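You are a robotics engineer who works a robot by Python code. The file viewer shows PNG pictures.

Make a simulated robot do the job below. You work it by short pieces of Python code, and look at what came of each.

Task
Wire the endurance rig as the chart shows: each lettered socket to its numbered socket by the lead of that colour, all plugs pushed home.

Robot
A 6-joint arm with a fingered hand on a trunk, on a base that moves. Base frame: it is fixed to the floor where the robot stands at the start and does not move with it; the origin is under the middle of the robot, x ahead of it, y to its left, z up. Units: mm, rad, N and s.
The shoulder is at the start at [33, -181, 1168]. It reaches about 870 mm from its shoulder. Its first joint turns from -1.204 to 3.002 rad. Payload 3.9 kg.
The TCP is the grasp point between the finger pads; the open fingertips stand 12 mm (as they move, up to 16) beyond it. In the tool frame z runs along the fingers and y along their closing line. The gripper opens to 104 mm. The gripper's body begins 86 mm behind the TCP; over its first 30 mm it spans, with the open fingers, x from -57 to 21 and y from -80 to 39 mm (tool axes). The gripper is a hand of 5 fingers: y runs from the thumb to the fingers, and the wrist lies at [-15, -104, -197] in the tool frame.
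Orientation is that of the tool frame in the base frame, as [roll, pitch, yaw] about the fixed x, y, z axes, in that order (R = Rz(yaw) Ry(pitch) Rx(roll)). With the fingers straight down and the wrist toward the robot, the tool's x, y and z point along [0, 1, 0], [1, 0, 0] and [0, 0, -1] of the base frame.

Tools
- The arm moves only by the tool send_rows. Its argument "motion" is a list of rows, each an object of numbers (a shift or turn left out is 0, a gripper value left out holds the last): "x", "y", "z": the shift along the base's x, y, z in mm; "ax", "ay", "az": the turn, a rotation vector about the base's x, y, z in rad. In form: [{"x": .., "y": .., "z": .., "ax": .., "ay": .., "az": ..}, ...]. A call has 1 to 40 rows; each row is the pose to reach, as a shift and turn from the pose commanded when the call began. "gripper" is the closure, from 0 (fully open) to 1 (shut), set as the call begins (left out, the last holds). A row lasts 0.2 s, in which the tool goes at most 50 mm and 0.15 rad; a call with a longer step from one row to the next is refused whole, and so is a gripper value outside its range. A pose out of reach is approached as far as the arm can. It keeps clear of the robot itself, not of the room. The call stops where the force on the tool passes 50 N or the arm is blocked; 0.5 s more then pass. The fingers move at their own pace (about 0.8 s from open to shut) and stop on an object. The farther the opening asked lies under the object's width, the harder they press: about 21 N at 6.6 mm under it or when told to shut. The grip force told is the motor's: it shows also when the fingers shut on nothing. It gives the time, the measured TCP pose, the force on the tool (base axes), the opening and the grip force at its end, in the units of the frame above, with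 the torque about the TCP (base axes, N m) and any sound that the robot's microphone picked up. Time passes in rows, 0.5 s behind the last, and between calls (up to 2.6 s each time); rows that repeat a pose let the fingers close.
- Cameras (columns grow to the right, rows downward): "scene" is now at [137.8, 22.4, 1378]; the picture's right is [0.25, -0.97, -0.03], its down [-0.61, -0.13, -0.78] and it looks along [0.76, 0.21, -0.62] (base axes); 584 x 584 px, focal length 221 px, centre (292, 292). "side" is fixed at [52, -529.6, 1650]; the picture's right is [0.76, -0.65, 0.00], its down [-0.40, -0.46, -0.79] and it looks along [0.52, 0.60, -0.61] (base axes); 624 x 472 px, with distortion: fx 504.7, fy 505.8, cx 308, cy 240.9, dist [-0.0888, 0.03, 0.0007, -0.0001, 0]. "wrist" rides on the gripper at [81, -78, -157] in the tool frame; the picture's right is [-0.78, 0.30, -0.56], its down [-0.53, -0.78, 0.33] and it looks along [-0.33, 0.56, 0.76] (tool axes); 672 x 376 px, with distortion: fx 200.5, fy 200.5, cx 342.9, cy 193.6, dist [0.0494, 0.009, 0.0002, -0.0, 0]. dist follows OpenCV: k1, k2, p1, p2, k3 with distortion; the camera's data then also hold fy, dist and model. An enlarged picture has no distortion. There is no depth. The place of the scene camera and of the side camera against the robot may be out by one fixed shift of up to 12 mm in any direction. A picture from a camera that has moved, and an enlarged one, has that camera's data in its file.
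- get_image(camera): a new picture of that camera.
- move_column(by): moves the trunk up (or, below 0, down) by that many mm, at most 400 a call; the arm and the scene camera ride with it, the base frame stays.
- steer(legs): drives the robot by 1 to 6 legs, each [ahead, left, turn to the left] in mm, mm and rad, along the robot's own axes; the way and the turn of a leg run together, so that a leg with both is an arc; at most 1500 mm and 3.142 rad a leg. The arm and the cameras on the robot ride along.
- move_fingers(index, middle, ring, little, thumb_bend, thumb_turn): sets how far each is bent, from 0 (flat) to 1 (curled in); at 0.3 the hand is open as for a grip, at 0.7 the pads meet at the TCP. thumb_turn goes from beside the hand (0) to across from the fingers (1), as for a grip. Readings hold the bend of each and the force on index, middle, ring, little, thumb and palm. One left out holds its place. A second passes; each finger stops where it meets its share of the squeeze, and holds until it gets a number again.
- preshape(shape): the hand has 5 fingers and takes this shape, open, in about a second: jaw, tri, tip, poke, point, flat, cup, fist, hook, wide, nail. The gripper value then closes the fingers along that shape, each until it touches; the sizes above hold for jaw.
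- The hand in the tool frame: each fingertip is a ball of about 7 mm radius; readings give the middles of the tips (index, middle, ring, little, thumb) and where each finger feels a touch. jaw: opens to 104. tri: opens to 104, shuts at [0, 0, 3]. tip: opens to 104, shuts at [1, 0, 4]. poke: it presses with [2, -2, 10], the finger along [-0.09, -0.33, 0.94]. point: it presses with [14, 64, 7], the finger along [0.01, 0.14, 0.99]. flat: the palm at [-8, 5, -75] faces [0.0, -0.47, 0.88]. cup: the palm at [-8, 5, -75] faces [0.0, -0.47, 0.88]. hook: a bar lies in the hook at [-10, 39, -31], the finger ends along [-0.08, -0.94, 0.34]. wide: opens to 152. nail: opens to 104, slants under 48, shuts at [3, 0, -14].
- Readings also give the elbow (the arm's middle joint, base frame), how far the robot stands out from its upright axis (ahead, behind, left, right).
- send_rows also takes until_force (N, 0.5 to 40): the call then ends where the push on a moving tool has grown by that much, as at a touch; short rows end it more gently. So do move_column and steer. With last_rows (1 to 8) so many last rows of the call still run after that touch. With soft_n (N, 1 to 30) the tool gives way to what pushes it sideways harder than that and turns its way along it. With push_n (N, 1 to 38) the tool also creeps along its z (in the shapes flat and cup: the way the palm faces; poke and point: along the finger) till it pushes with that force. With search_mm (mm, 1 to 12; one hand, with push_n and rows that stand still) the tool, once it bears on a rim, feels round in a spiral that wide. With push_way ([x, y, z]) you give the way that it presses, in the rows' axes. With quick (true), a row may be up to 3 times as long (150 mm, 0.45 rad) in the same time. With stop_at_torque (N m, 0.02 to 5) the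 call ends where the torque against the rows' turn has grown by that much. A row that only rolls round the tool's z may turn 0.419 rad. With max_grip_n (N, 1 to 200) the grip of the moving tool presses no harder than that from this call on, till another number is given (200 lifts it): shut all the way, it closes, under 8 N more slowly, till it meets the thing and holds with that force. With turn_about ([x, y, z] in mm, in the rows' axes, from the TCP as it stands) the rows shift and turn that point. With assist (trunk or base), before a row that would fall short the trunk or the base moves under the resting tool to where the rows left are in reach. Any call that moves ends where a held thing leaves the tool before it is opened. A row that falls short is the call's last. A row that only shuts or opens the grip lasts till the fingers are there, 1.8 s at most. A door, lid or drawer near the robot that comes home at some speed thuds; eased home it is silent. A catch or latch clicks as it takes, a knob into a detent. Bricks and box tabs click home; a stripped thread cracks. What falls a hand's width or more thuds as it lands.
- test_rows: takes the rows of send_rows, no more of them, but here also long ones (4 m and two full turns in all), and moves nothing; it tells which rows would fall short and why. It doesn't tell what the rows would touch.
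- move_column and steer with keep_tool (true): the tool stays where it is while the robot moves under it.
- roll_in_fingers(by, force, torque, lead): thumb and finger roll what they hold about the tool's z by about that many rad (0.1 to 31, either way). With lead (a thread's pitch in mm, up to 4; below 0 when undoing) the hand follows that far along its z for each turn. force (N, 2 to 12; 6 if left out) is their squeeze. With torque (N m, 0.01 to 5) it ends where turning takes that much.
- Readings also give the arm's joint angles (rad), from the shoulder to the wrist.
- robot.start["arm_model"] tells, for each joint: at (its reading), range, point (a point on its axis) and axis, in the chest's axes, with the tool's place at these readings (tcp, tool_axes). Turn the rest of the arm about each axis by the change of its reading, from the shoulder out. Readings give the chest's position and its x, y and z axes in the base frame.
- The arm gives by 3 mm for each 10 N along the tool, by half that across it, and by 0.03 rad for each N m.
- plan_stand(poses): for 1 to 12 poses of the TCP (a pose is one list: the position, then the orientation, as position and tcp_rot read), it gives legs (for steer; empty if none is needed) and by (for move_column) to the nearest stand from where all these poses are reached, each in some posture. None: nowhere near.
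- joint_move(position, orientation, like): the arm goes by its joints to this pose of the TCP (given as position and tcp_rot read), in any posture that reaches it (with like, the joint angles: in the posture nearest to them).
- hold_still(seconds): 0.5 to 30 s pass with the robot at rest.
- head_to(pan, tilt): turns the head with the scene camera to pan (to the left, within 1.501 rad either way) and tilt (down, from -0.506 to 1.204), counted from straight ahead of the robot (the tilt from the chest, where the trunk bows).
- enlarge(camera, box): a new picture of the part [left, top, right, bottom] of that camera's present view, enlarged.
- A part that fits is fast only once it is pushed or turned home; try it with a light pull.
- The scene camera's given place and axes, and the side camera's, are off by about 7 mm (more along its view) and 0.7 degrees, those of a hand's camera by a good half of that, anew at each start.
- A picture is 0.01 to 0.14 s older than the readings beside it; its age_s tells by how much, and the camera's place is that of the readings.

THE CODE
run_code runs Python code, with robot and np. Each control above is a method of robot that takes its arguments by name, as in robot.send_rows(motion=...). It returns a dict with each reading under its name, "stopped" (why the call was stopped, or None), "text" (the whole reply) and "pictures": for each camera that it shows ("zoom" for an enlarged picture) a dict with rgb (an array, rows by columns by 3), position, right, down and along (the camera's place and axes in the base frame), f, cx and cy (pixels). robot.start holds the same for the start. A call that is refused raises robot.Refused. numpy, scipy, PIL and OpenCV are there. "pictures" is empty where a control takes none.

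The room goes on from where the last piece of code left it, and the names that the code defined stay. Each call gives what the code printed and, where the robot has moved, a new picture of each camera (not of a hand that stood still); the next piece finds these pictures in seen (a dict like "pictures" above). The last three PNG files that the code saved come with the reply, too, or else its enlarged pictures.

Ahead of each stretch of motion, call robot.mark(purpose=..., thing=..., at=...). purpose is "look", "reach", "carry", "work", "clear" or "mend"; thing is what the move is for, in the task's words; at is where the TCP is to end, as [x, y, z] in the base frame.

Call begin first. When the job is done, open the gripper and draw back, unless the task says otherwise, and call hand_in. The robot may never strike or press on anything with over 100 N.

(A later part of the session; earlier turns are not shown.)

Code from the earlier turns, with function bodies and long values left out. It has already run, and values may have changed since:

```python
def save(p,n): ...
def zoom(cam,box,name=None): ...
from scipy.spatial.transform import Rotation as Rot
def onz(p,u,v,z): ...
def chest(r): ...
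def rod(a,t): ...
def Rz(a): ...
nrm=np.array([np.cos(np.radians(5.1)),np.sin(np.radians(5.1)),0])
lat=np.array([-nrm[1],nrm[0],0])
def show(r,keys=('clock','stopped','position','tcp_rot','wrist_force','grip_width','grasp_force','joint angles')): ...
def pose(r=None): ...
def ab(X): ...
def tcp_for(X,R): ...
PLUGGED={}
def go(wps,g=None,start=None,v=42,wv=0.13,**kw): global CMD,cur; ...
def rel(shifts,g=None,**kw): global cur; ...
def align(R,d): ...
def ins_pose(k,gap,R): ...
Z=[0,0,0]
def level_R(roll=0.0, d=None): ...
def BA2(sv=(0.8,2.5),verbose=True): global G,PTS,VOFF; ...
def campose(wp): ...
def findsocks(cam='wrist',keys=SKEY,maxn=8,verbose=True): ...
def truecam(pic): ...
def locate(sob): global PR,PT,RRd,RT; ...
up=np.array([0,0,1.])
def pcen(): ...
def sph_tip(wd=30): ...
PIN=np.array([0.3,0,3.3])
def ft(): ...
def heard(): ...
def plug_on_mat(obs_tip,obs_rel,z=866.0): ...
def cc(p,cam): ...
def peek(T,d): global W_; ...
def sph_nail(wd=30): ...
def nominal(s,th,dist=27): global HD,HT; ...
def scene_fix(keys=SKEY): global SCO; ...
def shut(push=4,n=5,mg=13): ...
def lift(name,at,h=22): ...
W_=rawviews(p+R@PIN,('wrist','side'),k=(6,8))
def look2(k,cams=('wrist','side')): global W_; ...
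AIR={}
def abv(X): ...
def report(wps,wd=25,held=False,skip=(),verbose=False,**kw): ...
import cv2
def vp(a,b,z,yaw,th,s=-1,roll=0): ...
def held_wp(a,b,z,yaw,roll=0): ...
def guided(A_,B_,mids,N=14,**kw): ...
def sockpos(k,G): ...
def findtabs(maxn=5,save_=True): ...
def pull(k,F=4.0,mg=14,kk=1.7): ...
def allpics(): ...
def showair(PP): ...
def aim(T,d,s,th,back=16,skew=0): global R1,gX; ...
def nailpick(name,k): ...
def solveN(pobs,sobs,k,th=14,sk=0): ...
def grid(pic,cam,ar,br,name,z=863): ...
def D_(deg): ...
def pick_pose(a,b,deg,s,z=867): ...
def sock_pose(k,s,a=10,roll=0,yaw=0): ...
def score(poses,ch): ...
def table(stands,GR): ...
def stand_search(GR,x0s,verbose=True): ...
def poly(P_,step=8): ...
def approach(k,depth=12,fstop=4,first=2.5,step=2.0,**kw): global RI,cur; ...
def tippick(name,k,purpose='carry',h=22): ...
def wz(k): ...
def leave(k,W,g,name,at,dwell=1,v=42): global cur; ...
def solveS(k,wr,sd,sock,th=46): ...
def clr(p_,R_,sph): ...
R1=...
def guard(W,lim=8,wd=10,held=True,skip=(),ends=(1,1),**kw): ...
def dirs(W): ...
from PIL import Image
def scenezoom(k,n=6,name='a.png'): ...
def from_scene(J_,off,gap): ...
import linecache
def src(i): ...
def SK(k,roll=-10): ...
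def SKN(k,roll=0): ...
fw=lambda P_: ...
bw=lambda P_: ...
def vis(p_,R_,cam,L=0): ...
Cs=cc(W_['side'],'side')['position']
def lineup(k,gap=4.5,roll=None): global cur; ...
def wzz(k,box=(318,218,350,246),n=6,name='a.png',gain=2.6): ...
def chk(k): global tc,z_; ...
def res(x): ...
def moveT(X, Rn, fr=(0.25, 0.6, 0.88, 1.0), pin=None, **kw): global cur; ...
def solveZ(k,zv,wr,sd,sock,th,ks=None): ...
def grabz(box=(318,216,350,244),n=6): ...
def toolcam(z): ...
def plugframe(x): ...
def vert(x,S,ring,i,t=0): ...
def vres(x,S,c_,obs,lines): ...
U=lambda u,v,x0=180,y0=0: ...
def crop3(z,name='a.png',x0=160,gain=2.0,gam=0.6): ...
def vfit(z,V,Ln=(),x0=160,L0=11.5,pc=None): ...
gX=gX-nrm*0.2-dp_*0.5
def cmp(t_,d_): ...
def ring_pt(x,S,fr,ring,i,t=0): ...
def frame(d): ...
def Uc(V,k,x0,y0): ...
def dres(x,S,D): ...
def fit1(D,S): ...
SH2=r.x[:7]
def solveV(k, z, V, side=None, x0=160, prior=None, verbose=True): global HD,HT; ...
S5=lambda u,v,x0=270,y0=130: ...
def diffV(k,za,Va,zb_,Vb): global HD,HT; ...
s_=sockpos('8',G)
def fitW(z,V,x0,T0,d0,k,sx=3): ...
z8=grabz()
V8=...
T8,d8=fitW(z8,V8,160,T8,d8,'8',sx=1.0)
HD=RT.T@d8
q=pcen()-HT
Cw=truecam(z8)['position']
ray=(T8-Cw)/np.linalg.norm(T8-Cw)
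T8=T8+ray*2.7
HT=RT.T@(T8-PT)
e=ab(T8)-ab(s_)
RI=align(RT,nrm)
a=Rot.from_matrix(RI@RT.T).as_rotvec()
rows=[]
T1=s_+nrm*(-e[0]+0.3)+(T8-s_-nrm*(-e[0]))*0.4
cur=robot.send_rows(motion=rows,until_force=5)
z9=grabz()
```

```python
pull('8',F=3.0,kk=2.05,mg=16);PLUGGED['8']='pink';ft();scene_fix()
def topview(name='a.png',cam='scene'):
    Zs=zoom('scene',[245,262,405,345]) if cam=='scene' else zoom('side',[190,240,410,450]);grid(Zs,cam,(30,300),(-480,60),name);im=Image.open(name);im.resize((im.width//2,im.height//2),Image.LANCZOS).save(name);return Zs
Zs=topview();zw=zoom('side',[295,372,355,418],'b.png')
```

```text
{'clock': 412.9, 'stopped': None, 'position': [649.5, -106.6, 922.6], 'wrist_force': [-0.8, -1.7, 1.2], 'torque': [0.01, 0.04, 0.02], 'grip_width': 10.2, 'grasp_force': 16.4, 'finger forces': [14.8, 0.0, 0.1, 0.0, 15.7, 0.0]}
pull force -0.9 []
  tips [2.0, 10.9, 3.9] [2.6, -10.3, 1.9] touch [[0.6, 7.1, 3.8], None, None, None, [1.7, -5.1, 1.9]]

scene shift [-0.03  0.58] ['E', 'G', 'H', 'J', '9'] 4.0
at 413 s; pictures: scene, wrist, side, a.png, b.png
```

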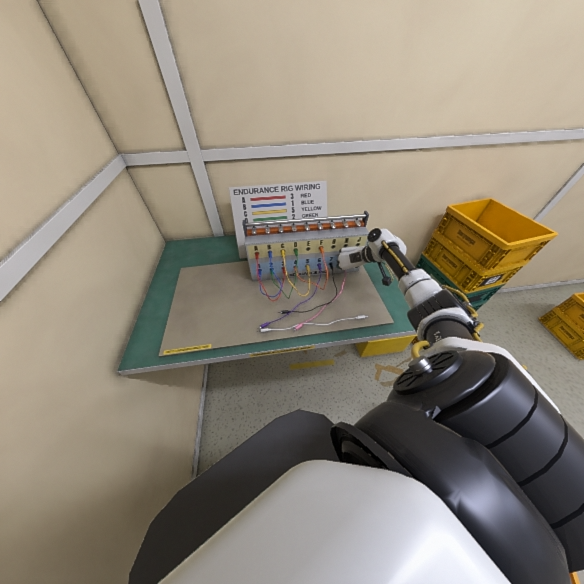

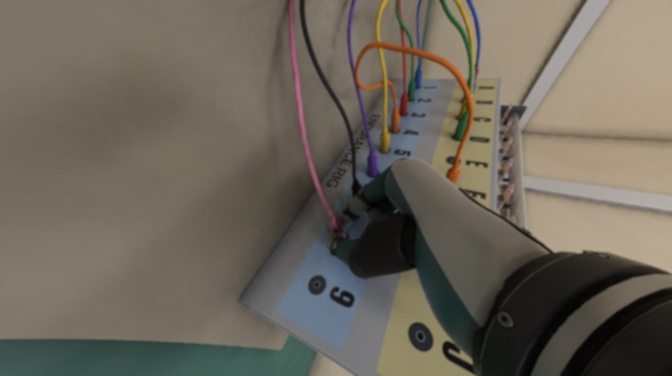

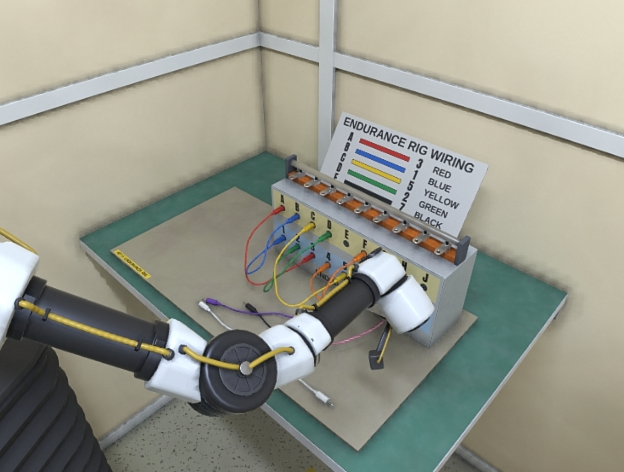

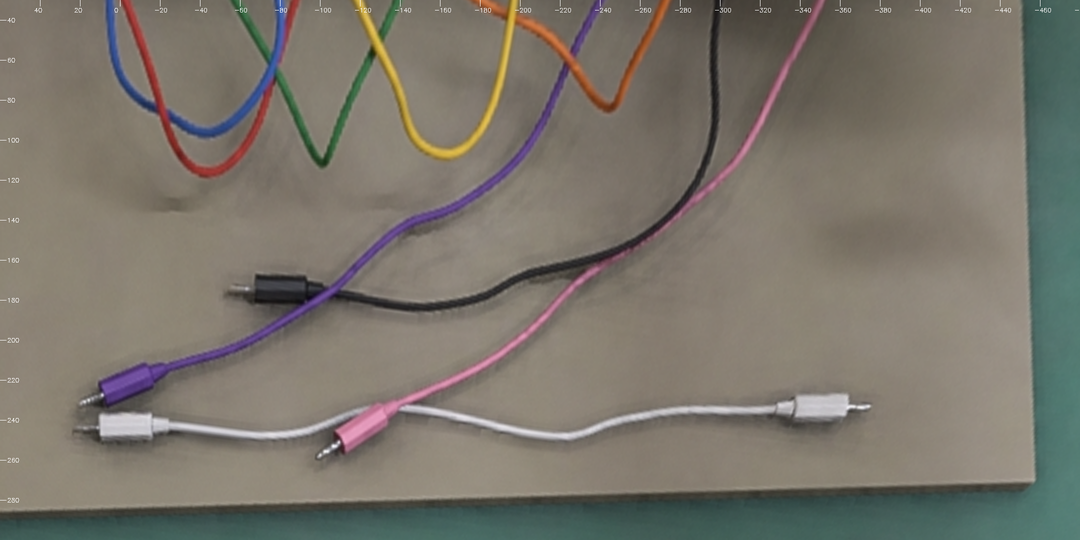

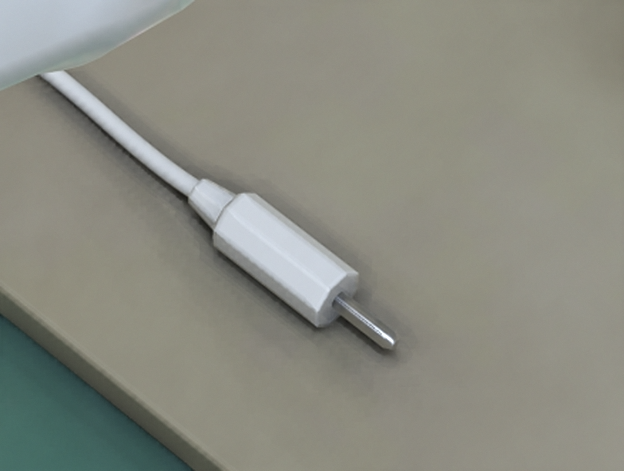

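```python
def tract(path,L0=(243,-24),ch=288):
    P_=poly([tuple(p_)+(0,) for p_ in path],2)[:,:2];L=np.array(L0,float);T=L+[0,47];out=[]
    for i,r_ in enumerate(P_):
        c_=303-(303-ch)*min(1,i/40);d=r_-L;n=np.linalg.norm(d)
        if n>c_: L=L+d/n*(n-c_);v=T-L;T=L+v/np.linalg.norm(v)*35;out.append(L.copy())
    v=(T-L)/35;return L.round(),(L+v*47).round(),[o.round().astype(int).tolist() for o in out[::len(out)//5]]
for pth in ([(233,-327),(150,-375),(90,-385),(56,-375),(34,-384)],[(233,-327),(215,-400),(150,-430),(90,-410),(56,-375),(34,-384)],[(233,-327),(222,-420),(170,-455),(100,-435),(56,-375),(34,-384)],[(233,-327),(226,-430),(180,-475),(110,-450),(56,-375),(34,-384)]): print(tract(pth))
Tw,dw=plug_on_mat([(cc(zw,'side'),391,344)],[(cc(zw,'side'),199,189)])
AIR['pink']=poly([(36,-336,919),(70,-332,905),(105,-315,880),(135,-283,863)])
for X in ((207,-160,125),(200,-163,125),(213,-175,120)): print(X,clr(*pick_pose(*X,1),sph_nail(14)))
```

```text
(array([ 204., -152.]), array([ 225., -110.]), [[243, -24], [240, -61], [233, -93], [226, -114], [219, -131], [208, -147]])
(array([ 223., -167.]), array([ 237., -122.]), [[243, -24], [241, -81], [238, -121], [233, -148], [230, -158], [223, -167]])
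(array([ 232., -179.]), array([ 238., -133.]), [[243, -24], [241, -82], [239, -128], [236, -162], [233, -177], [232, -179]])
(array([ 234., -194.]), array([ 238., -147.]), [[243, -24], [241, -73], [240, -118], [238, -151], [235, -185], [234, -194]])
Traceback (most recent call last):
  File "code76", line 7, in plug_on_mat
    T=f(obs_tip);B=f(obs_rel);d=T-B;L=np.linalg.norm(d);d/=L
  File "code76", line 3, in f
    X=np.mean([onz(c,u,v,z) for c,u,v in obs],0)
               ~~~^^^^^^^^^
  File "code3", line 27, in onz
    def onz(p,u,v,z): return onplane(p,u,v,[0,0,1],z)
                             ~~~~~~~^^^^^^^^^^^^^^^^^
  File "code3", line 26, in onplane
    o,d=ray(p,u,v);n=np.array(n,float);return o+d*(c-n@o)/(n@d)
        ~~~^^^^^^^
TypeError: 'numpy.ndarray' object is not callable
at 413 s; pictures: none, as the robot has not moved
```

```python
import ast
defs={}
for k_ in sorted([k for k in linecache.cache if k.startswith('code') and k[4:].isdigit()],key=lambda s:int(s[4:])):
    txt=''.join(linecache.getlines(k_))
    try: tr_=ast.parse(txt)
    except Exception: continue
    for nd in tr_.body:
        if isinstance(nd,ast.FunctionDef): defs[nd.name]=ast.get_source_segment(txt,nd)
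bad=[n for n in defs if not callable(globals().get(n))];print(bad)
exec(defs['ray'],globals())
Tw,dw=plug_on_mat([(cc(zw,'side'),391,344)],[(cc(zw,'side'),199,189)])
AIR['pink']=poly([(36,-336,919),(70,-332,905),(105,-315,880),(135,-283,863)])
for X in ((207,-160,125),(200,-163,125),(213,-175,120),(213,-133,120)): print(X,clr(*pick_pose(*X,1),sph_nail(14)))
```

```text
['ray', 'P_']
tip [ 233.42 -373.43  866.  ] dir -84.9 len 47.0
(207, -160, 125) {'rig': (148.4, 'lmcp'), 'rail': (170.4, 'lmcp'), 'mat': (-0.5, 'itip'), 'plugs': (106.7, 'lmcp'), 'cords': (10.4, 'imcp')}
(200, -163, 125) {'rig': (141.4, 'lmcp'), 'rail': (163.4, 'lmcp'), 'mat': (-0.5, 'itip'), 'plugs': (100.3, 'lmcp'), 'cords': (3.2, 'imcp')}
(213, -175, 120) {'rig': (158.9, 'lmcp'), 'rail': (180.9, 'lmcp'), 'mat': (-0.5, 'itip'), 'plugs': (116.6, 'lmcp'), 'cords': (18.6, 'imcp')}
(213, -133, 120) {'rig': (158.9, 'lmcp'), 'rail': (180.9, 'lmcp'), 'mat': (-0.5, 'itip'), 'plugs': (116.2, 'lmcp'), 'cords': (10.0, 'lmcp')}
at 413 s; pictures: none, as the robot has not moved
```

```python
Tw=Tw-lat*1.6+nrm*0.3;aim(Tw,dw,-1,47,16.5)
p,R=pose();Ra=rod(up,-0.07)@R
A_=(p-nrm*18+up*24-lat*6+R@PIN-Ra@PIN,Ra);B_=(tcp_for(gX+up*45-dw*5,R1),R1)
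mids=[vp(65,-368,944,-10,45),vp(125,-385,936,-38,46),vp(190,-365,924,-67,47)]
W=[(p-nrm*7+up*11,R),A_]+guided(A_,B_,mids,N=14,wd=24,cmin=18,dmin=40)+[(tcp_for(gX+up*14,R1),R1)]
ok=report(W,wd=22) and guard(W,lim=12,wd=20,held=False,ends=(1,1));print(ok)
if ok:
    robot.mark(purpose='work',thing='light pull on the plug in socket 8',at=(p-nrm*2).tolist())
    rel([-nrm*2.2]);print('pull',np.array(cur['wrist_force'])@nrm,heard())
    leave('8',W,0.82,'white lead, right plug',tcp_for(gX,R1),dwell=1);ft();peek(Tw,dw)
```

```text
rows 15 det 39.53 margin 0.42 err 0.3 dq 0.42 {'rig': (14.0, 'ttip', 0), 'rail': (36.0, 'ttip', 0), 'mat': (13.7, 'itip', 14), 'plugs': (6.8, 'itip', 0), 'cords': (15.9, 'itip', 0)}
 pinch [[21, -340, 938], [44, -356, 949], [62, -368, 948], [76, -376, 944], [89, -381, 940], [103, -383, 938], [119, -383, 935], [135, -381, 932], [152, -377, 929], [170, -371, 925], [187, -363, 922], [205, -355, 918], [223, -346, 915], [233, -341, 905], [233, -345, 882]]
every row is in reach
clearances [6, 14, 23, 32, 37, 43, 49, 56, 59, 56, 53, 50, 47, 37, 14]
True
{'clock': 413.5, 'stopped': None, 'position': [649.6, -107.2, 922.3], 'wrist_force': [3.1, -1.6, 2.7], 'torque': [0.05, 0.01, -0.1], 'grip_width': 9.7, 'grasp_force': 16.2, 'finger forces': [12.4, 0.1, 0.1, 0.1, 14.8, 0.1]}
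pull 2.9541410391647274 []
every row is in reach
{'clock': 417.9, 'stopped': None, 'position': [428.1, -128.8, 883.0], 'tcp_rot': [-3.138, 0.808, 1.666], 'wrist_force': [0.5, 0.2, 0.7], 'grip_width': 17.7, 'grasp_force': 0.1, 'joint angles': [-0.248, 0.428, 0.0, 1.754, -0.574, -1.307, 0.442]}
[] err [-0.74  1.23 -0.97]
  tips [0.5, 16.7, 4.2] [-0.1, -17.2, 2.8] touch None
wrist fingers [[407.0, 115.0], [347.0, 304.0]] pinch,tip,relief [[307.0, 185.0], [330.0, 260.0], [273.0, 123.0]]
side fingers [[360.0, 177.0], [258.0, 262.0]] pinch,tip,relief [[315.0, 254.0], [411.0, 335.0], [254.0, 209.0]]
at 418 s; pictures: scene, wrist, side, a.png, b.png
```

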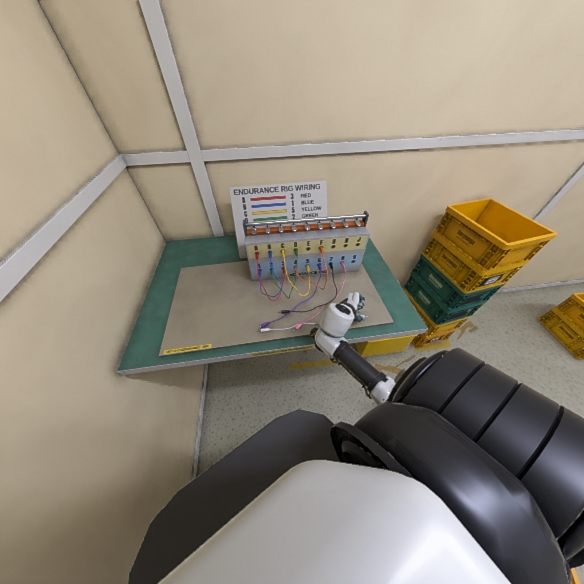

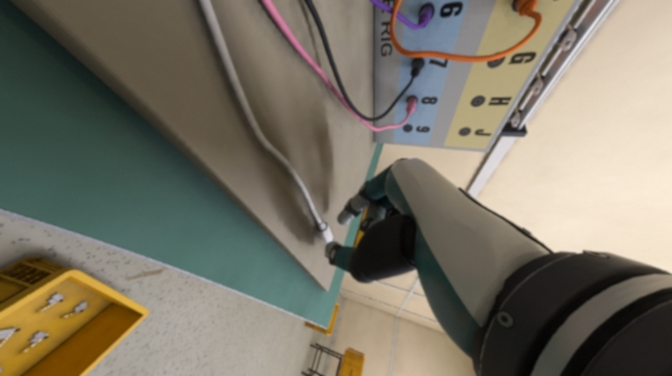

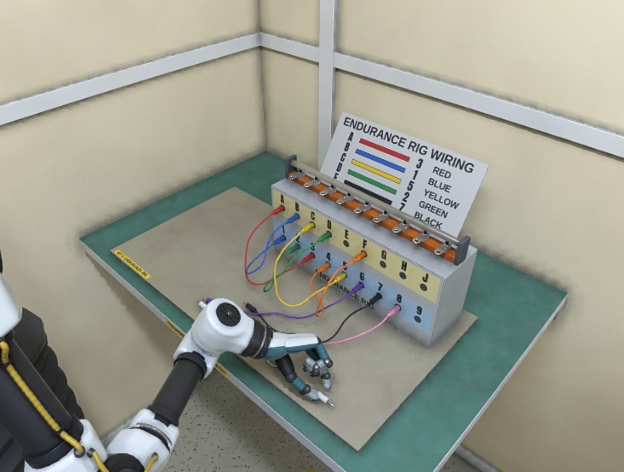

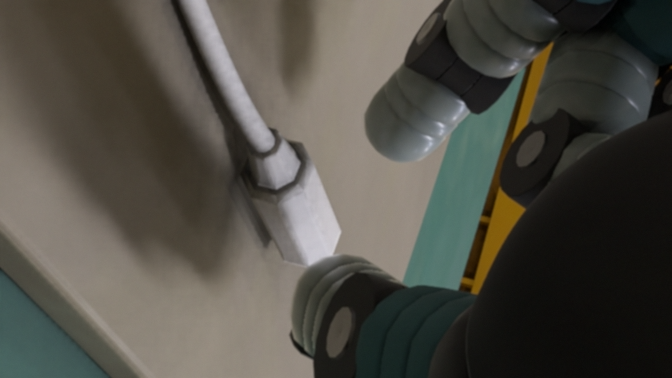

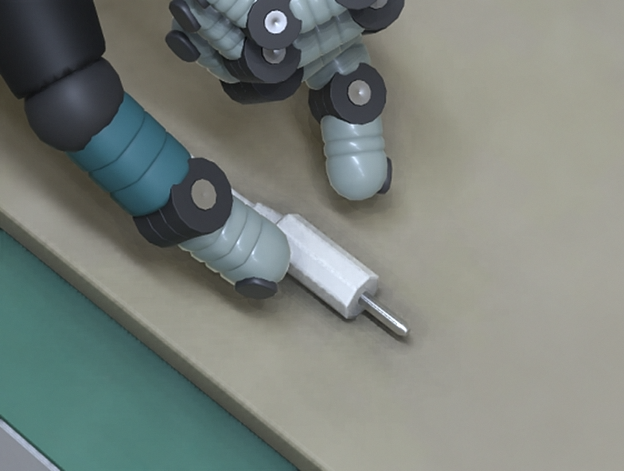

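```python
cw=cc(W_['wrist'],'wrist');Xr=onz(cw,264,143,865.6);Xa=onz(cw,276,172,865.6);pw_,Rw_=campose(W_['wrist']);print(ab(Xr),ab(Xa),ab(Tw-dw*47.4),ab(Tw-dw*38.4),ab(pw_),ab(pose()[0]))
side_=((Xr-(Tw-dw*47.4))+(Xa-(Tw-dw*38.4)))/2;side_-=dw*(side_@dw);print(side_)
d=tcp_for(gX+side_+[0,0,1.0],R1)-pw_;print(d)
rel([d*0.55,d],g=0.835);rel([Z]*2,push_n=4.5,push_way=[0,0,-1]);ft();p,R=pose();print('pinch',ab(p+R@PIN),ab(gX))
if (p+R@PIN)[2]<868.8:
    shut(push=4.5);print(cur['touch'])
    if min(cur['finger forces'][0],cur['finger forces'][4])>4:
        lift('white lead, right plug to socket 9',sockpos('9',G)-nrm*35)
    nominal(-1,47,29);look2('9',('wrist',));z1=grabz();crop3(z1,'c.png',gain=1.15,gam=0.9)
```

```text
[ 236.6  -326.63  865.6 ] [ 236.68 -335.51  865.6 ] [ 233.35 -327.63  866.  ] [ 233.31 -336.63  866.  ] [ 234.25 -342.76  882.74] [ 233.91 -341.74  883.  ]
[-3.3  -0.29 -0.4 ]
[ -2.3   -0.48 -12.17]
{'clock': 418.7, 'stopped': None, 'position': [427.7, -130.9, 871.6], 'wrist_force': [-0.3, -1.2, 0.0], 'torque': [0.04, 0.0, -0.01], 'grip_width': 16.9, 'grasp_force': 0.0, 'finger forces': [0.1, 0.0, 0.0, 0.0, 0.0, 0.0]}
{'clock': 419.4, 'stopped': None, 'position': [426.9, -130.9, 869.9], 'wrist_force': [-0.6, 0.6, 4.3], 'torque': [-0.04, -0.04, -0.02], 'grip_width': 16.6, 'grasp_force': 0.1, 'finger forces': [3.3, 0.0, 0.0, 0.0, 1.2, 0.0]}
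  tips [0.4, 16.4, 4.4] [-0.1, -17.2, 2.8] touch [[3.2, 18.0, 12.3], None, None, None, [3.1, -19.6, 12.5]]
pinch [ 235.27 -345.92  867.41] [ 233.27 -345.23  867.5 ]
{'clock': 420.9, 'stopped': None, 'position': [428.6, -130.7, 873.6], 'wrist_force': [3.5, -4.6, 10.1], 'torque': [-0.12, -0.26, -0.07], 'grip_width': 1.7, 'grasp_force': 13.1, 'finger forces': [22.0, 0.0, 0.0, 0.0, 10.5, 0.0]}
  tips [3.3, 11.5, 6.2] [-0.9, -7.6, 2.1] touch [[4.8, 10.3, 9.1], None, None, None, [1.5, -3.9, 4.0]]
  pinch [ 233.53 -345.87  871.13]
[[4.8, 10.3, 9.1], None, None, None, [1.5, -3.9, 4.0]]
{'clock': 422.0, 'stopped': None, 'position': [426.8, -130.4, 891.2], 'wrist_force': [-0.4, 0.2, -0.1], 'torque': [0.0, -0.03, 0.0], 'grip_width': 2.6, 'grasp_force': 5.9, 'finger forces': [6.7, 0.1, 0.1, 0.1, 6.9, 0.0]}
  tips [1.3, 9.2, 4.5] [1.4, -11.2, 2.6] touch [[1.6, 6.0, 5.4], None, None, None, [3.3, -5.8, 4.3]]
wrist tip,front,rear,relief,socket [[354.0, 250.0], [344.0, 218.0], [320.0, 143.0], [311.0, 114.0], [728.0, -457.0]]
at 422 s; pictures: scene, wrist, side, a.png, c.png
```

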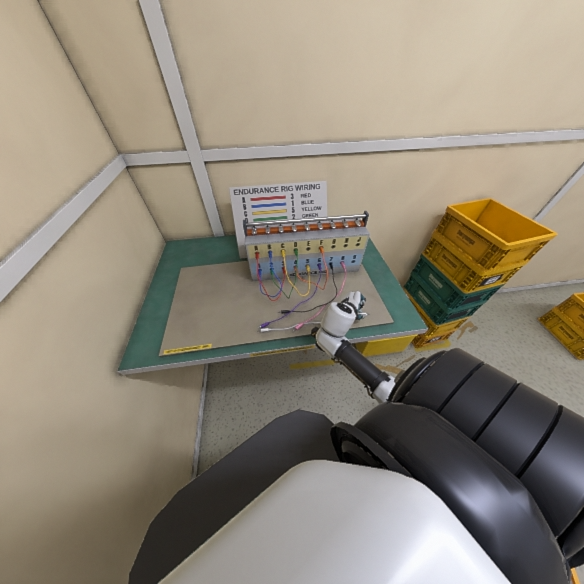

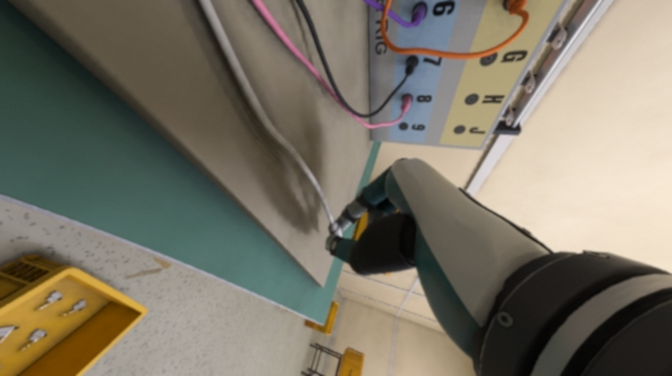

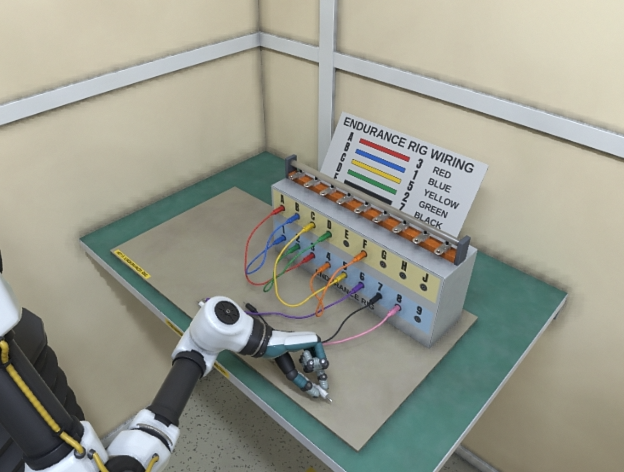

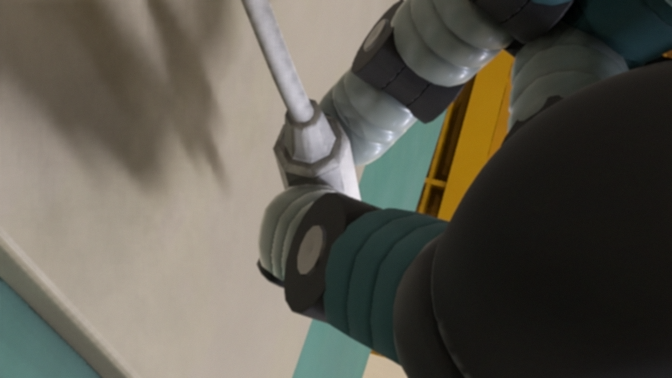

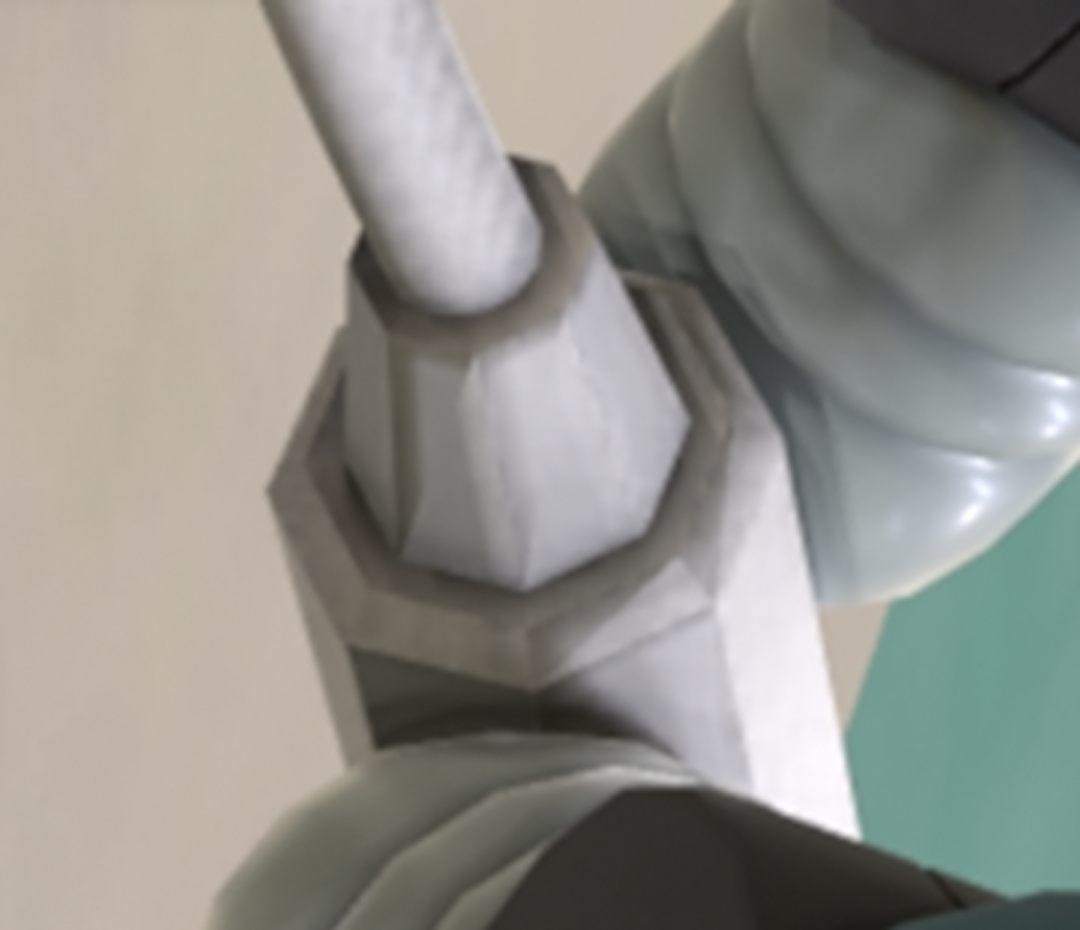

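```python
V1={'A0':(267,490),'A1':(349,645),'A2':(537,692),'A3':(716,612),'A4':(783,436),'A5':(696,289),'A7':(338,330),'B0':(349,263),'B1':(388,338),'B2':(474,360),'B3':(562,320),'B4':(590,232),'B5':(553,166),'C0':(346,455),'C1':(403,555),'C2':(526,590),'C3':(645,535),'C4':(690,420),'L0':(346,767),'L1':(377,748),'L3':(750,790),'L4':(862,838)}
locate(findsocks(maxn=3));solveV('9',z1,V1,prior=(HT,0.7),verbose=False)
for yw,rl,db in ((0,-18,0),(-8,-16,0),(-12,-16,-6),(-14,-10,-8),(-18,-10,-12),(-22,-8,-16)):
    R3=Rz(np.radians(yw))@level_R(np.radians(rl));p3=ins_pose('9',9,R3)+lat*db;c_=clr(p3,R3,sph_tip(10))
    print((yw,rl,db),'side',vis(p3,R3,Cs),vis(p3,R3,Cs,10),c_['cords'],c_['plugs'],np.round(score([(p3,R3)],chest(cur))[0][:2],2))
p,R=pose();R3=Rz(np.radians(-14))@level_R(np.radians(-14));p3=ins_pose('9',9,R3)-lat*9+nrm*1.0
A_=(p+up*8+nrm*4,R);B_=(p3,R3)
mids=[held_wp(190,-378,908,-70,-2),held_wp(135,-428,918,-56,-5),held_wp(88,-452,922,-42,-8),held_wp(56,-428,923,-26,-11)]
W=[A_]+guided(A_,B_,mids,N=18,wd=10,held=True,cmin=14,dmin=45)
ok=report(W,wd=10,held=True,v=28,wv=0.11) and guard(W,lim=7,v=28,wv=0.11);dirs(W)
print(tract([(233,-327)]+[tuple(ab(p_+R_@(HT-HD*47.4))[:2]) for p_,R_ in W[1:]]+[(34,-384)]))
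```

```text
G [-1.19 -0.09]; H [-1.05 -0.49]; 9 [-0.56 -0.75]; 
HT [-16.76  -2.08  27.78] theta 47.3 skew -3.5 pinch from tip 30.0 above 2.3 change [ 1.1 -1.6  2.4]
tip - socket [239.03  10.68 -35.28] yaw -86.9 pitch -0.8
(0, -18, 0) side (-40.5, 'wrist') (-42.0, 'wrist') (21.5, 'idip') (20.6, 'idip') [  0.95 108.85]
(-8, -16, 0) side (-22.5, 'wrist') (-26.2, 'wrist') (16.1, 'idip') (14.3, 'idip') [  1.04 100.77]
(-12, -16, -6) side (-12.0, 'wrist') (-16.1, 'wrist') (17.8, 'idip') (15.3, 'idip') [ 1.02 99.12]
(-14, -10, -8) side (-19.9, 'wrist') (-25.5, 'wrist') (20.1, 'idip') (17.2, 'idip') [ 1.04 85.56]
(-18, -10, -12) side (-9.0, 'wrist') (-14.7, 'wrist') (20.6, 'idip') (17.1, 'idip') [ 1.03 84.53]
(-22, -8, -16) side (-1.5, 'wrist') (-7.6, 'wrist') (22.1, 'idip') (18.0, 'idip') [ 1.02 80.53]
rows 15 det 52.79 margin 0.47 err 0.3 dq 0.31 {'rig': (6.9, 'pin', 14), 'rail': (28.9, 'pin', 14), 'mat': (26.1, 'body', 0), 'plugs': (16.2, 'idip', 14), 'cords': (19.2, 'idip', 14)}
 pinch [[229, -347, 898], [214, -362, 901], [198, -375, 904], [182, -389, 907], [163, -403, 910], [144, -418, 914], [124, -432, 917], [106, -443, 920], [89, -448, 922], [75, -443, 922], [64, -433, 922], [54, -420, 922], [46, -406, 922], [39, -391, 923], [36, -385, 923]]
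every row is in reach
clearances [26, 29, 33, 36, 39, 42, 45, 48, 50, 51, 46, 30, 18, 10, 7]
[(-88, -1, 0), (-84, -1, 0), (-79, 0, -1), (-75, 0, -1), (-71, 0, -2), (-66, 0, -3), (-62, 0, -4), (-58, 0, -5), (-54, 0, -6), (-50, 0, -7), (-46, 0, -8), (-42, 0, -9), (-37, 0, -10), (-33, 0, -11), (-28, 0, -11), (-24, 0, -12), (-19, 0, -13), (-14, 0, -13), (-9, 0, -14)]
(array([ 212., -172.]), array([ 226., -127.]), [[243, -24], [240, -58], [235, -93], [228, -123], [220, -151], [212, -172]])
at 422 s; pictures: scene, wrist, side, 2215_zoom.png, 2216_zoom.png, 2217_zoom.png
```

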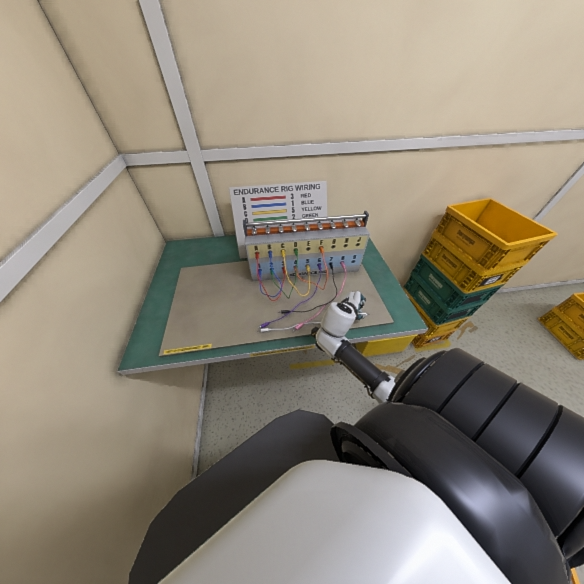

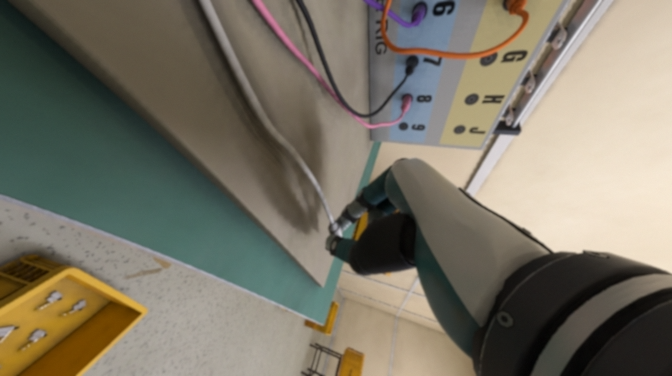

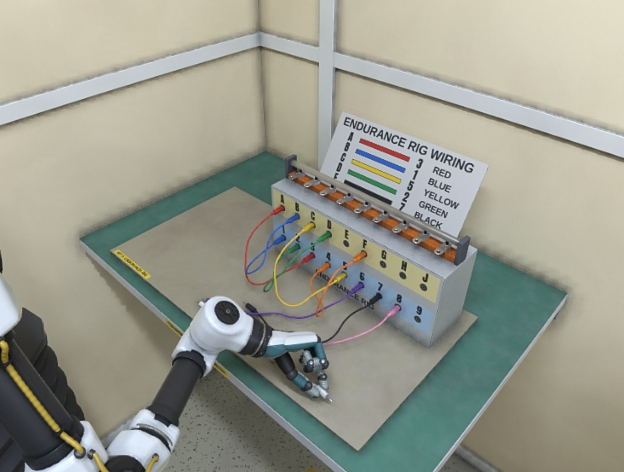

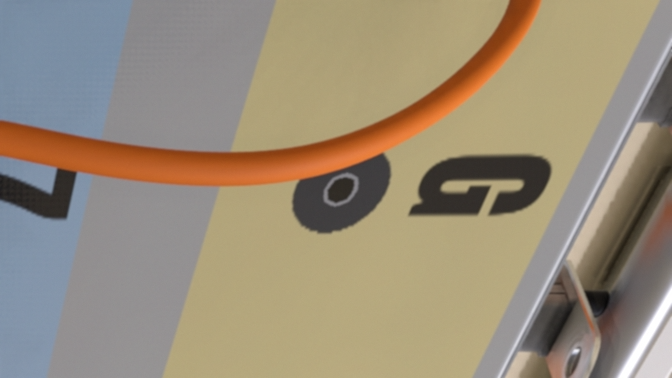

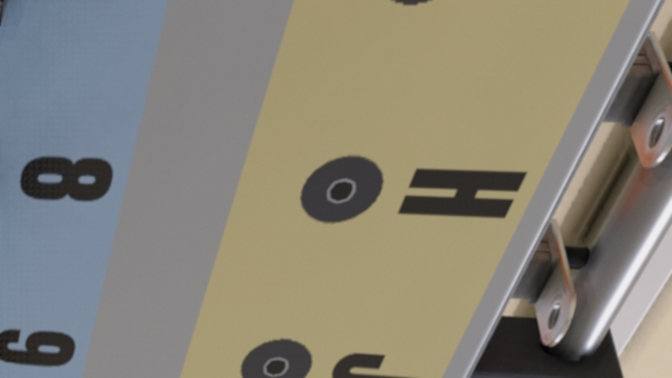

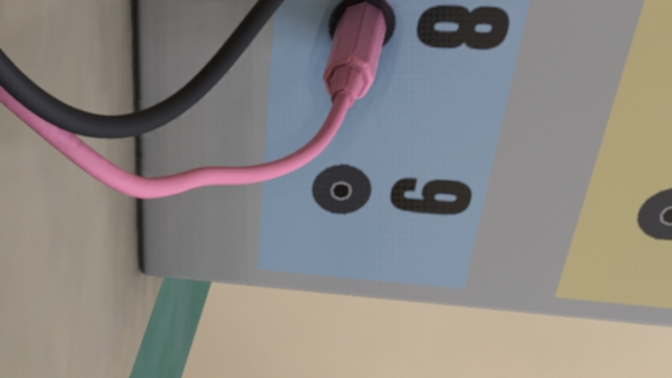

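```python
Cn=cc(Zs,'scene')['position']
for yw,rl,db in ((0,0,0),(0,10,0),(0,18,0),(0,25,0),(4,18,0),(-26,-10,-20),(-28,-6,-22),(-24,-16,-20)):
    R3=Rz(np.radians(yw))@level_R(np.radians(rl));p3=ins_pose('9',4,R3)+lat*db;c_=clr(p3,R3,sph_tip(10))
    print((yw,rl,db),'side',vis(p3,R3,Cs),'scene',vis(p3,R3,Cn),vis(p3,R3,Cn,8),c_['mat'],c_['plugs'],np.round(score([(p3,R3)],chest(cur))[0][:2],2))
for mids_ in ([(170,-352),(115,-385),(80,-430),(58,-432)],[(170,-345),(110,-375),(72,-425),(56,-440)]):
    print(tract([(233,-327)]+[(a+12,b+15) for a,b in mids_]+[(55,-390),(34,-384)]))
```

```text
(0, 0, 0) side (-24.7, 'flange') scene (-1.7, 'mpip') (-7.1, 'mpip') (55.8, 'itip') (22.0, 'itip') [  0.6  101.16]
(0, 10, 0) side (-25.5, 'palm') scene (1.5, 'mpip') (-1.6, 'mpip') (54.8, 'ttip') (23.1, 'itip') [-1  0]
(0, 18, 0) side (-20.3, 'palm') scene (6.2, 'mpip') (3.2, 'itip') (52.2, 'cam') (24.2, 'itip') [-1  0]
(0, 25, 0) side (-11.2, 'palm') scene (7.7, 'itip') (2.3, 'itip') (39.0, 'cam') (25.5, 'itip') [-1  0]
(4, 18, 0) side (-19.0, 'palm') scene (9.1, 'itip') (3.5, 'itip') (52.2, 'cam') (26.4, 'itip') [-1  0]
(-26, -10, -20) side (12.1, 'wrist') scene (-25.3, 'palm') (-22.2, 'palm') (53.7, 'itip') (14.5, 'ipip') [ 0.96 95.21]
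(-28, -6, -22) side (11.1, 'wrist') scene (-23.1, 'palm') (-20.4, 'palm') (54.5, 'itip') (16.5, 'ipip') [ 0.97 84.35]
(-24, -16, -20) side (14.2, 'ttip') scene (-29.1, 'palm') (-25.2, 'palm') (52.3, 'itip') (12.1, 'ipip') [  0.96 111.73]
(array([ 200., -161.]), array([ 218., -117.]), [[243, -24], [241, -42], [234, -71], [224, -102], [209, -142]])
(array([ 193., -166.]), array([ 212., -123.]), [[243, -24], [242, -37], [236, -62], [225, -92], [211, -127], [194, -164]])
at 422 s; pictures: none, as the robot has not moved
```

```python
R3=Rz(np.radians(-23))@level_R(np.radians(-14));p3=ins_pose('9',10,R3)-lat*20+nrm*1.0;print(vis(p3,R3,Cs),vis(p3,R3,Cs,10))
B_=(p3,R3)
mids=[held_wp(178,-366,908,-72,-2),held_wp(122,-408,918,-58,-6),held_wp(80,-447,922,-44,-9),held_wp(52,-432,923,-29,-12)]
W=[A_]+guided(A_,B_,mids,N=18,wd=10,held=True,cmin=14,dmin=45)
ok=report(W,wd=10,held=True,v=26,wv=0.11) and guard(W,lim=7,v=26,wv=0.11)
print(tract([(233,-327)]+[tuple(ab(p_+R_@(HT-HD*47.4))[:2]) for p_,R_ in W[1:]]+[(34,-384)]))
if ok:
    robot.mark(purpose='carry',thing='white lead, right plug to socket 9',at=p3.tolist())
    go(W,v=26,wv=0.11);ft();print(cur['finger forces'],heard());look2('9');z2=grabz();crop3(z2,'c.png',gain=1.15,gam=0.9)
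    save(cv2.resize(np.asarray(W_['side']['rgb'])[110:290,270:470],None,fx=5,fy=5,interpolation=cv2.INTER_CUBIC),'a.png');Zs=topview('b.png')
```

```text
(12.1, 'wrist') (5.6, 'ttip')
rows 13 det 70.8 margin 0.47 err 0.2 dq 0.28 {'rig': (7.8, 'pin', 12), 'rail': (29.8, 'pin', 12), 'mat': (26.2, 'body', 0), 'plugs': (17.2, 'ipip', 12), 'cords': (19.5, 'ipip', 12)}
 pinch [[228, -346, 898], [206, -356, 902], [184, -367, 906], [162, -380, 909], [142, -395, 912], [122, -411, 915], [104, -428, 918], [87, -440, 921], [73, -442, 922], [60, -434, 923], [48, -420, 923], [40, -401, 923], [36, -391, 923]]
every row is in reach
clearances [26, 30, 34, 38, 41, 44, 47, 49, 51, 40, 26, 12, 8]
(array([ 205., -169.]), array([ 221., -125.]), [[243, -24], [241, -50], [234, -83], [225, -114], [214, -147]])
{'clock': 425.2, 'stopped': None, 'position': [627.4, -160.1, 924.1], 'tcp_rot': [-2.797, 0.78, 3.136], 'wrist_force': [-0.3, 0.7, 0.3], 'grip_width': 0.6, 'grasp_force': 5.8, 'joint angles': [-0.028, 0.986, 0.0, 1.398, 0.986, -0.621, -1.271]}
  err [-0.32  0.25 -1.75] [ 0.07 -0.02  0.06]
  tips [0.7, 9.6, 5.4] [-6.7, -9.7, 3.0] touch [[0.7, 4.8, 6.4], None, None, None, [-2.8, -6.4, 4.1]]
[6.2, 0.0, 0.1, 0.0, 5.9, 0.1] []
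wrist tip,front,rear,relief,socket [[356.0, 257.0], [347.0, 221.0], [327.0, 138.0], [319.0, 107.0], [420.0, 173.0]]
side tip,front,rear,relief,socket [[392.0, 214.0], [346.0, 230.0], [251.0, 262.0], [219.0, 273.0], [349.0, 155.0]]
at 425 s; pictures: scene, wrist, side, c.png, a.png, b.png
```

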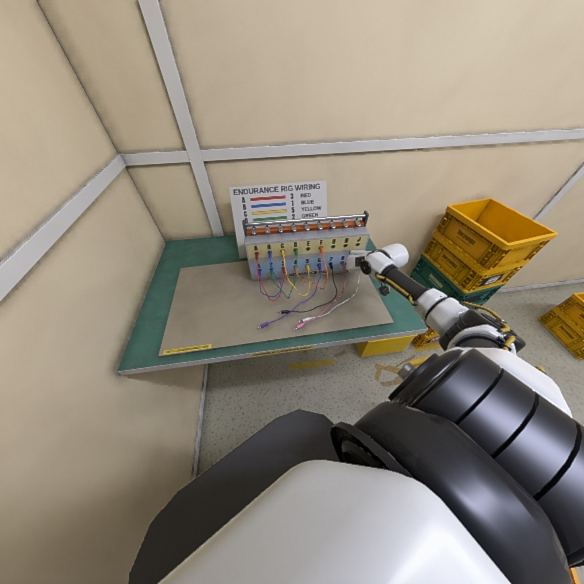

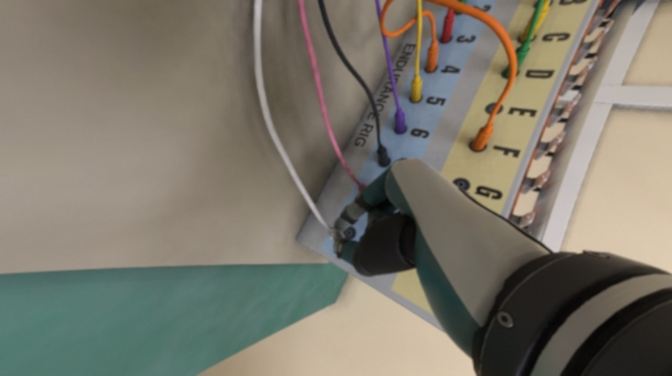

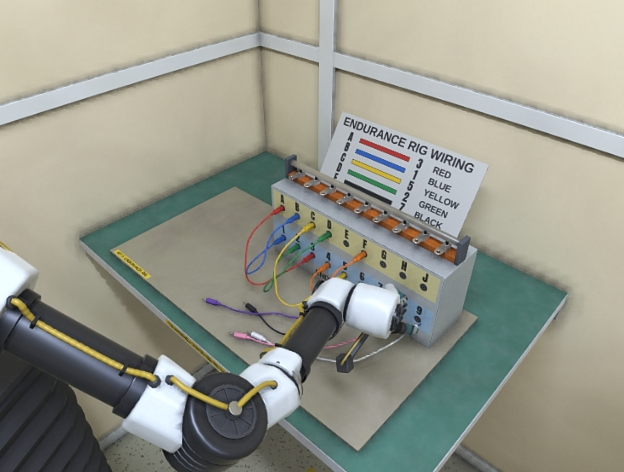

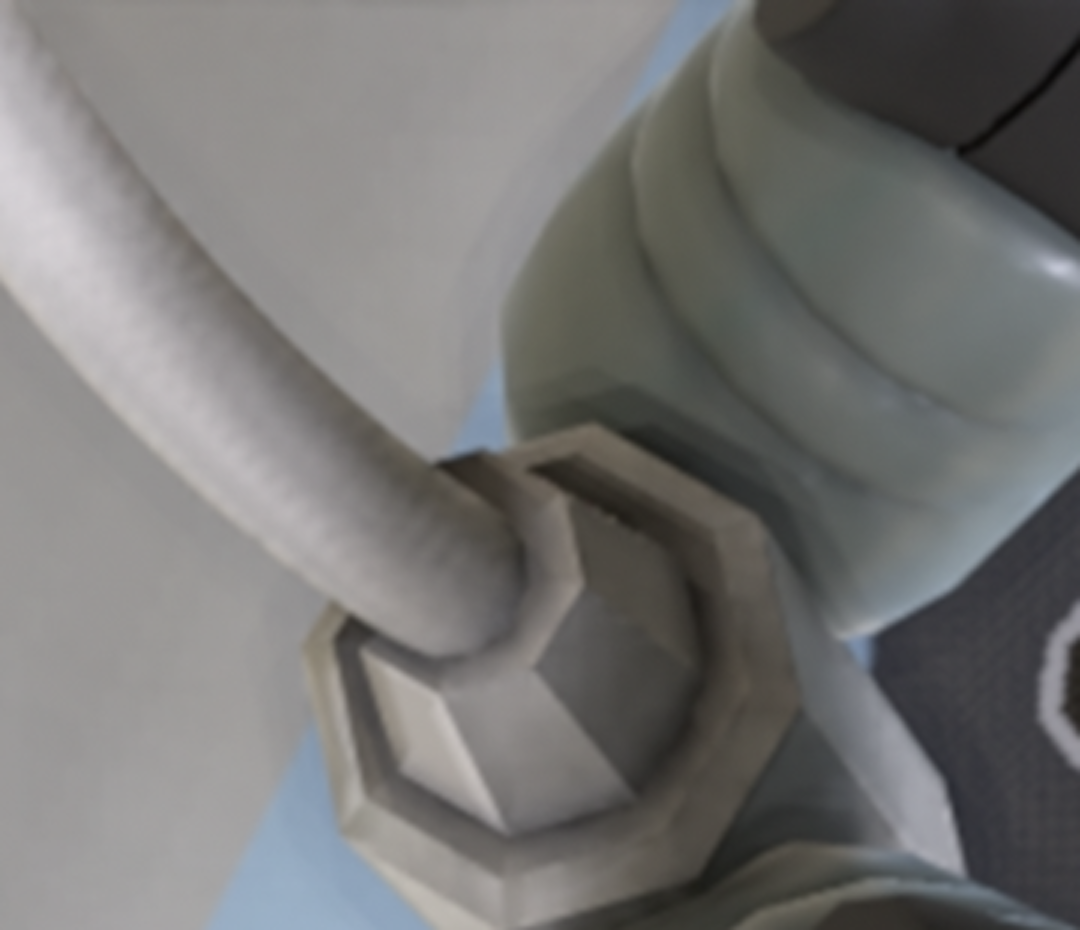

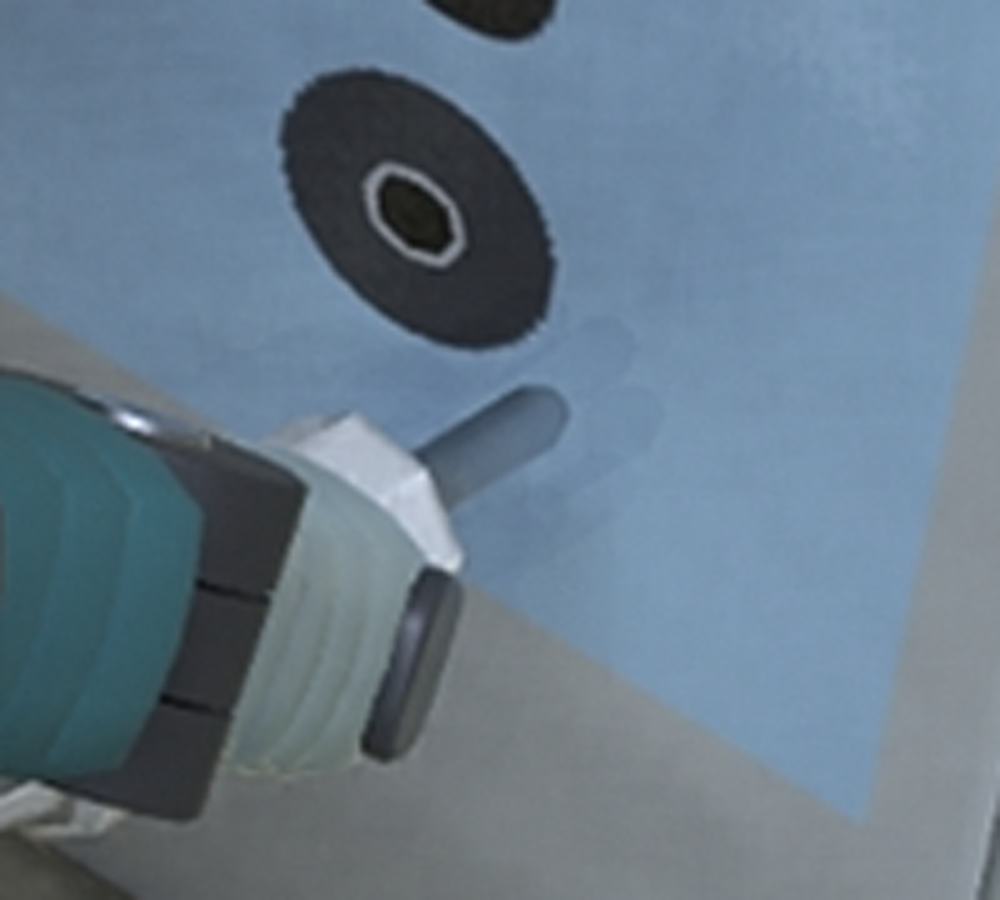

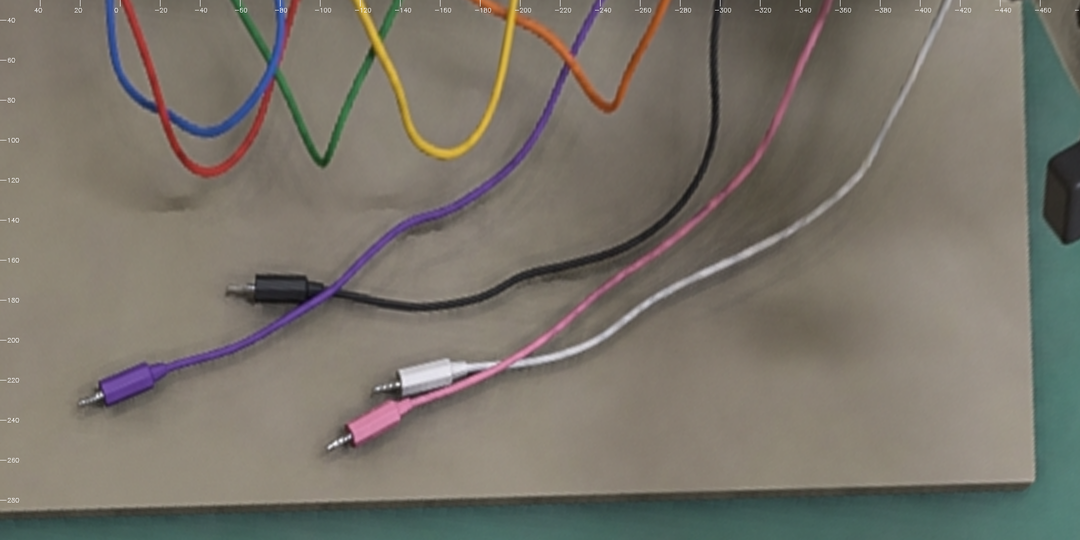

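```python
print(locate(findsocks(maxn=4)))
V2={'A0':(304,650),'A1':(342,835),'A3':(700,885),'A4':(803,705),'A5':(762,520),'A6':(592,424),'B1':(362,648),'B2':(442,688),'B3':(533,668),'B4':(583,585),'B5':(563,495),'B6':(485,450),'C1':(400,768),'C2':(508,833),'C3':(637,797),'C4':(698,665),'F5':(947,785),'L4':(903,848),'L1':(430,929)}
HD=np.array([-0.68,0.15,0.71]);HD/=np.linalg.norm(HD);HT=pcen()+HD*29;HTs,HDs=HT.copy(),HD.copy()
solveV('9',z2,V2,verbose=False);HT,HD=HTs.copy(),HDs.copy()
e=solveV('9',z2,V2,dict(sock=S5(416,214,270,110),T=S5(553,402,270,110),F=[S5(355,412,270,110),S5(422,470,270,110),S5(465,555,270,110)]))
for rl in (-6,-10,-14):
    R3=level_R(np.radians(rl));p3=ins_pose('9',3,R3);print(rl,vis(p3,R3,Cs),clr(p3,R3,sph_tip(10)),np.round(score([(p3,R3),(p3+nrm*30,R3)],chest(cur))[1][:2],2))
```

```text
9 [-0.1   0.68]; G [-1.02  1.31]; 
[-1.49  0.56  0.29 -0.52 -0.91  1.22]
HT [-19.79   4.73  28.76] theta 46.9 skew 11.8 pinch from tip 30.1 above 3.4 change [2.1 0.8 3.3]
tip - socket [  4.69 -12.18  -0.95] yaw -7.9 pitch -3.3
HT [-19.54   4.55  28.3 ] theta 47.0 skew 11.8 pinch from tip 29.6 above 3.2 change [2.3 0.6 2.9]
res [-0.4, -0.3, -0.3, 0.9, -0.4, -1.0, 0.3, 0.5, -0.5, -0.5, 1.3, 0.4, -0.4, -0.1, -0.7, 1.6, -0.1, -0.2, 0.3, -0.3, 0.3, -0.6, 0.0, -0.6, -0.1, 0.0, -0.0, -0.0, -0.1, -0.0, 0.8, 1.6, -0.4, -0.1, -1.0, -0.0, 0.2, -0.1, 0.6, -0.5, 0.9, -0.6, -0.4, 0.6, 0.3, -0.0, 0.0, 0.4, -0.1, -0.7, 0.1]
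tip - socket [  5.21 -12.14  -0.77] yaw -7.8 pitch -3.3
-6 (-18.2, 'wrist') {'rig': (25.6, 'itip'), 'rail': (47.6, 'itip'), 'mat': (52.9, 'itip'), 'plugs': (14.2, 'idip'), 'cords': (17.7, 'idip')} [ 1.06 99.4 ]
-10 (-12.4, 'wrist') {'rig': (25.6, 'itip'), 'rail': (47.6, 'itip'), 'mat': (51.9, 'itip'), 'plugs': (12.9, 'idip'), 'cords': (16.1, 'idip')} [  1.03 103.83]
-14 (-4.4, 'wrist') {'rig': (25.6, 'itip'), 'rail': (47.6, 'itip'), 'mat': (50.9, 'itip'), 'plugs': (11.6, 'idip'), 'cords': (14.6, 'idip')} [  1.01 109.71]
at 425 s; pictures: 2239_zoom.png, 2240_zoom.png, 2241_zoom.png
```

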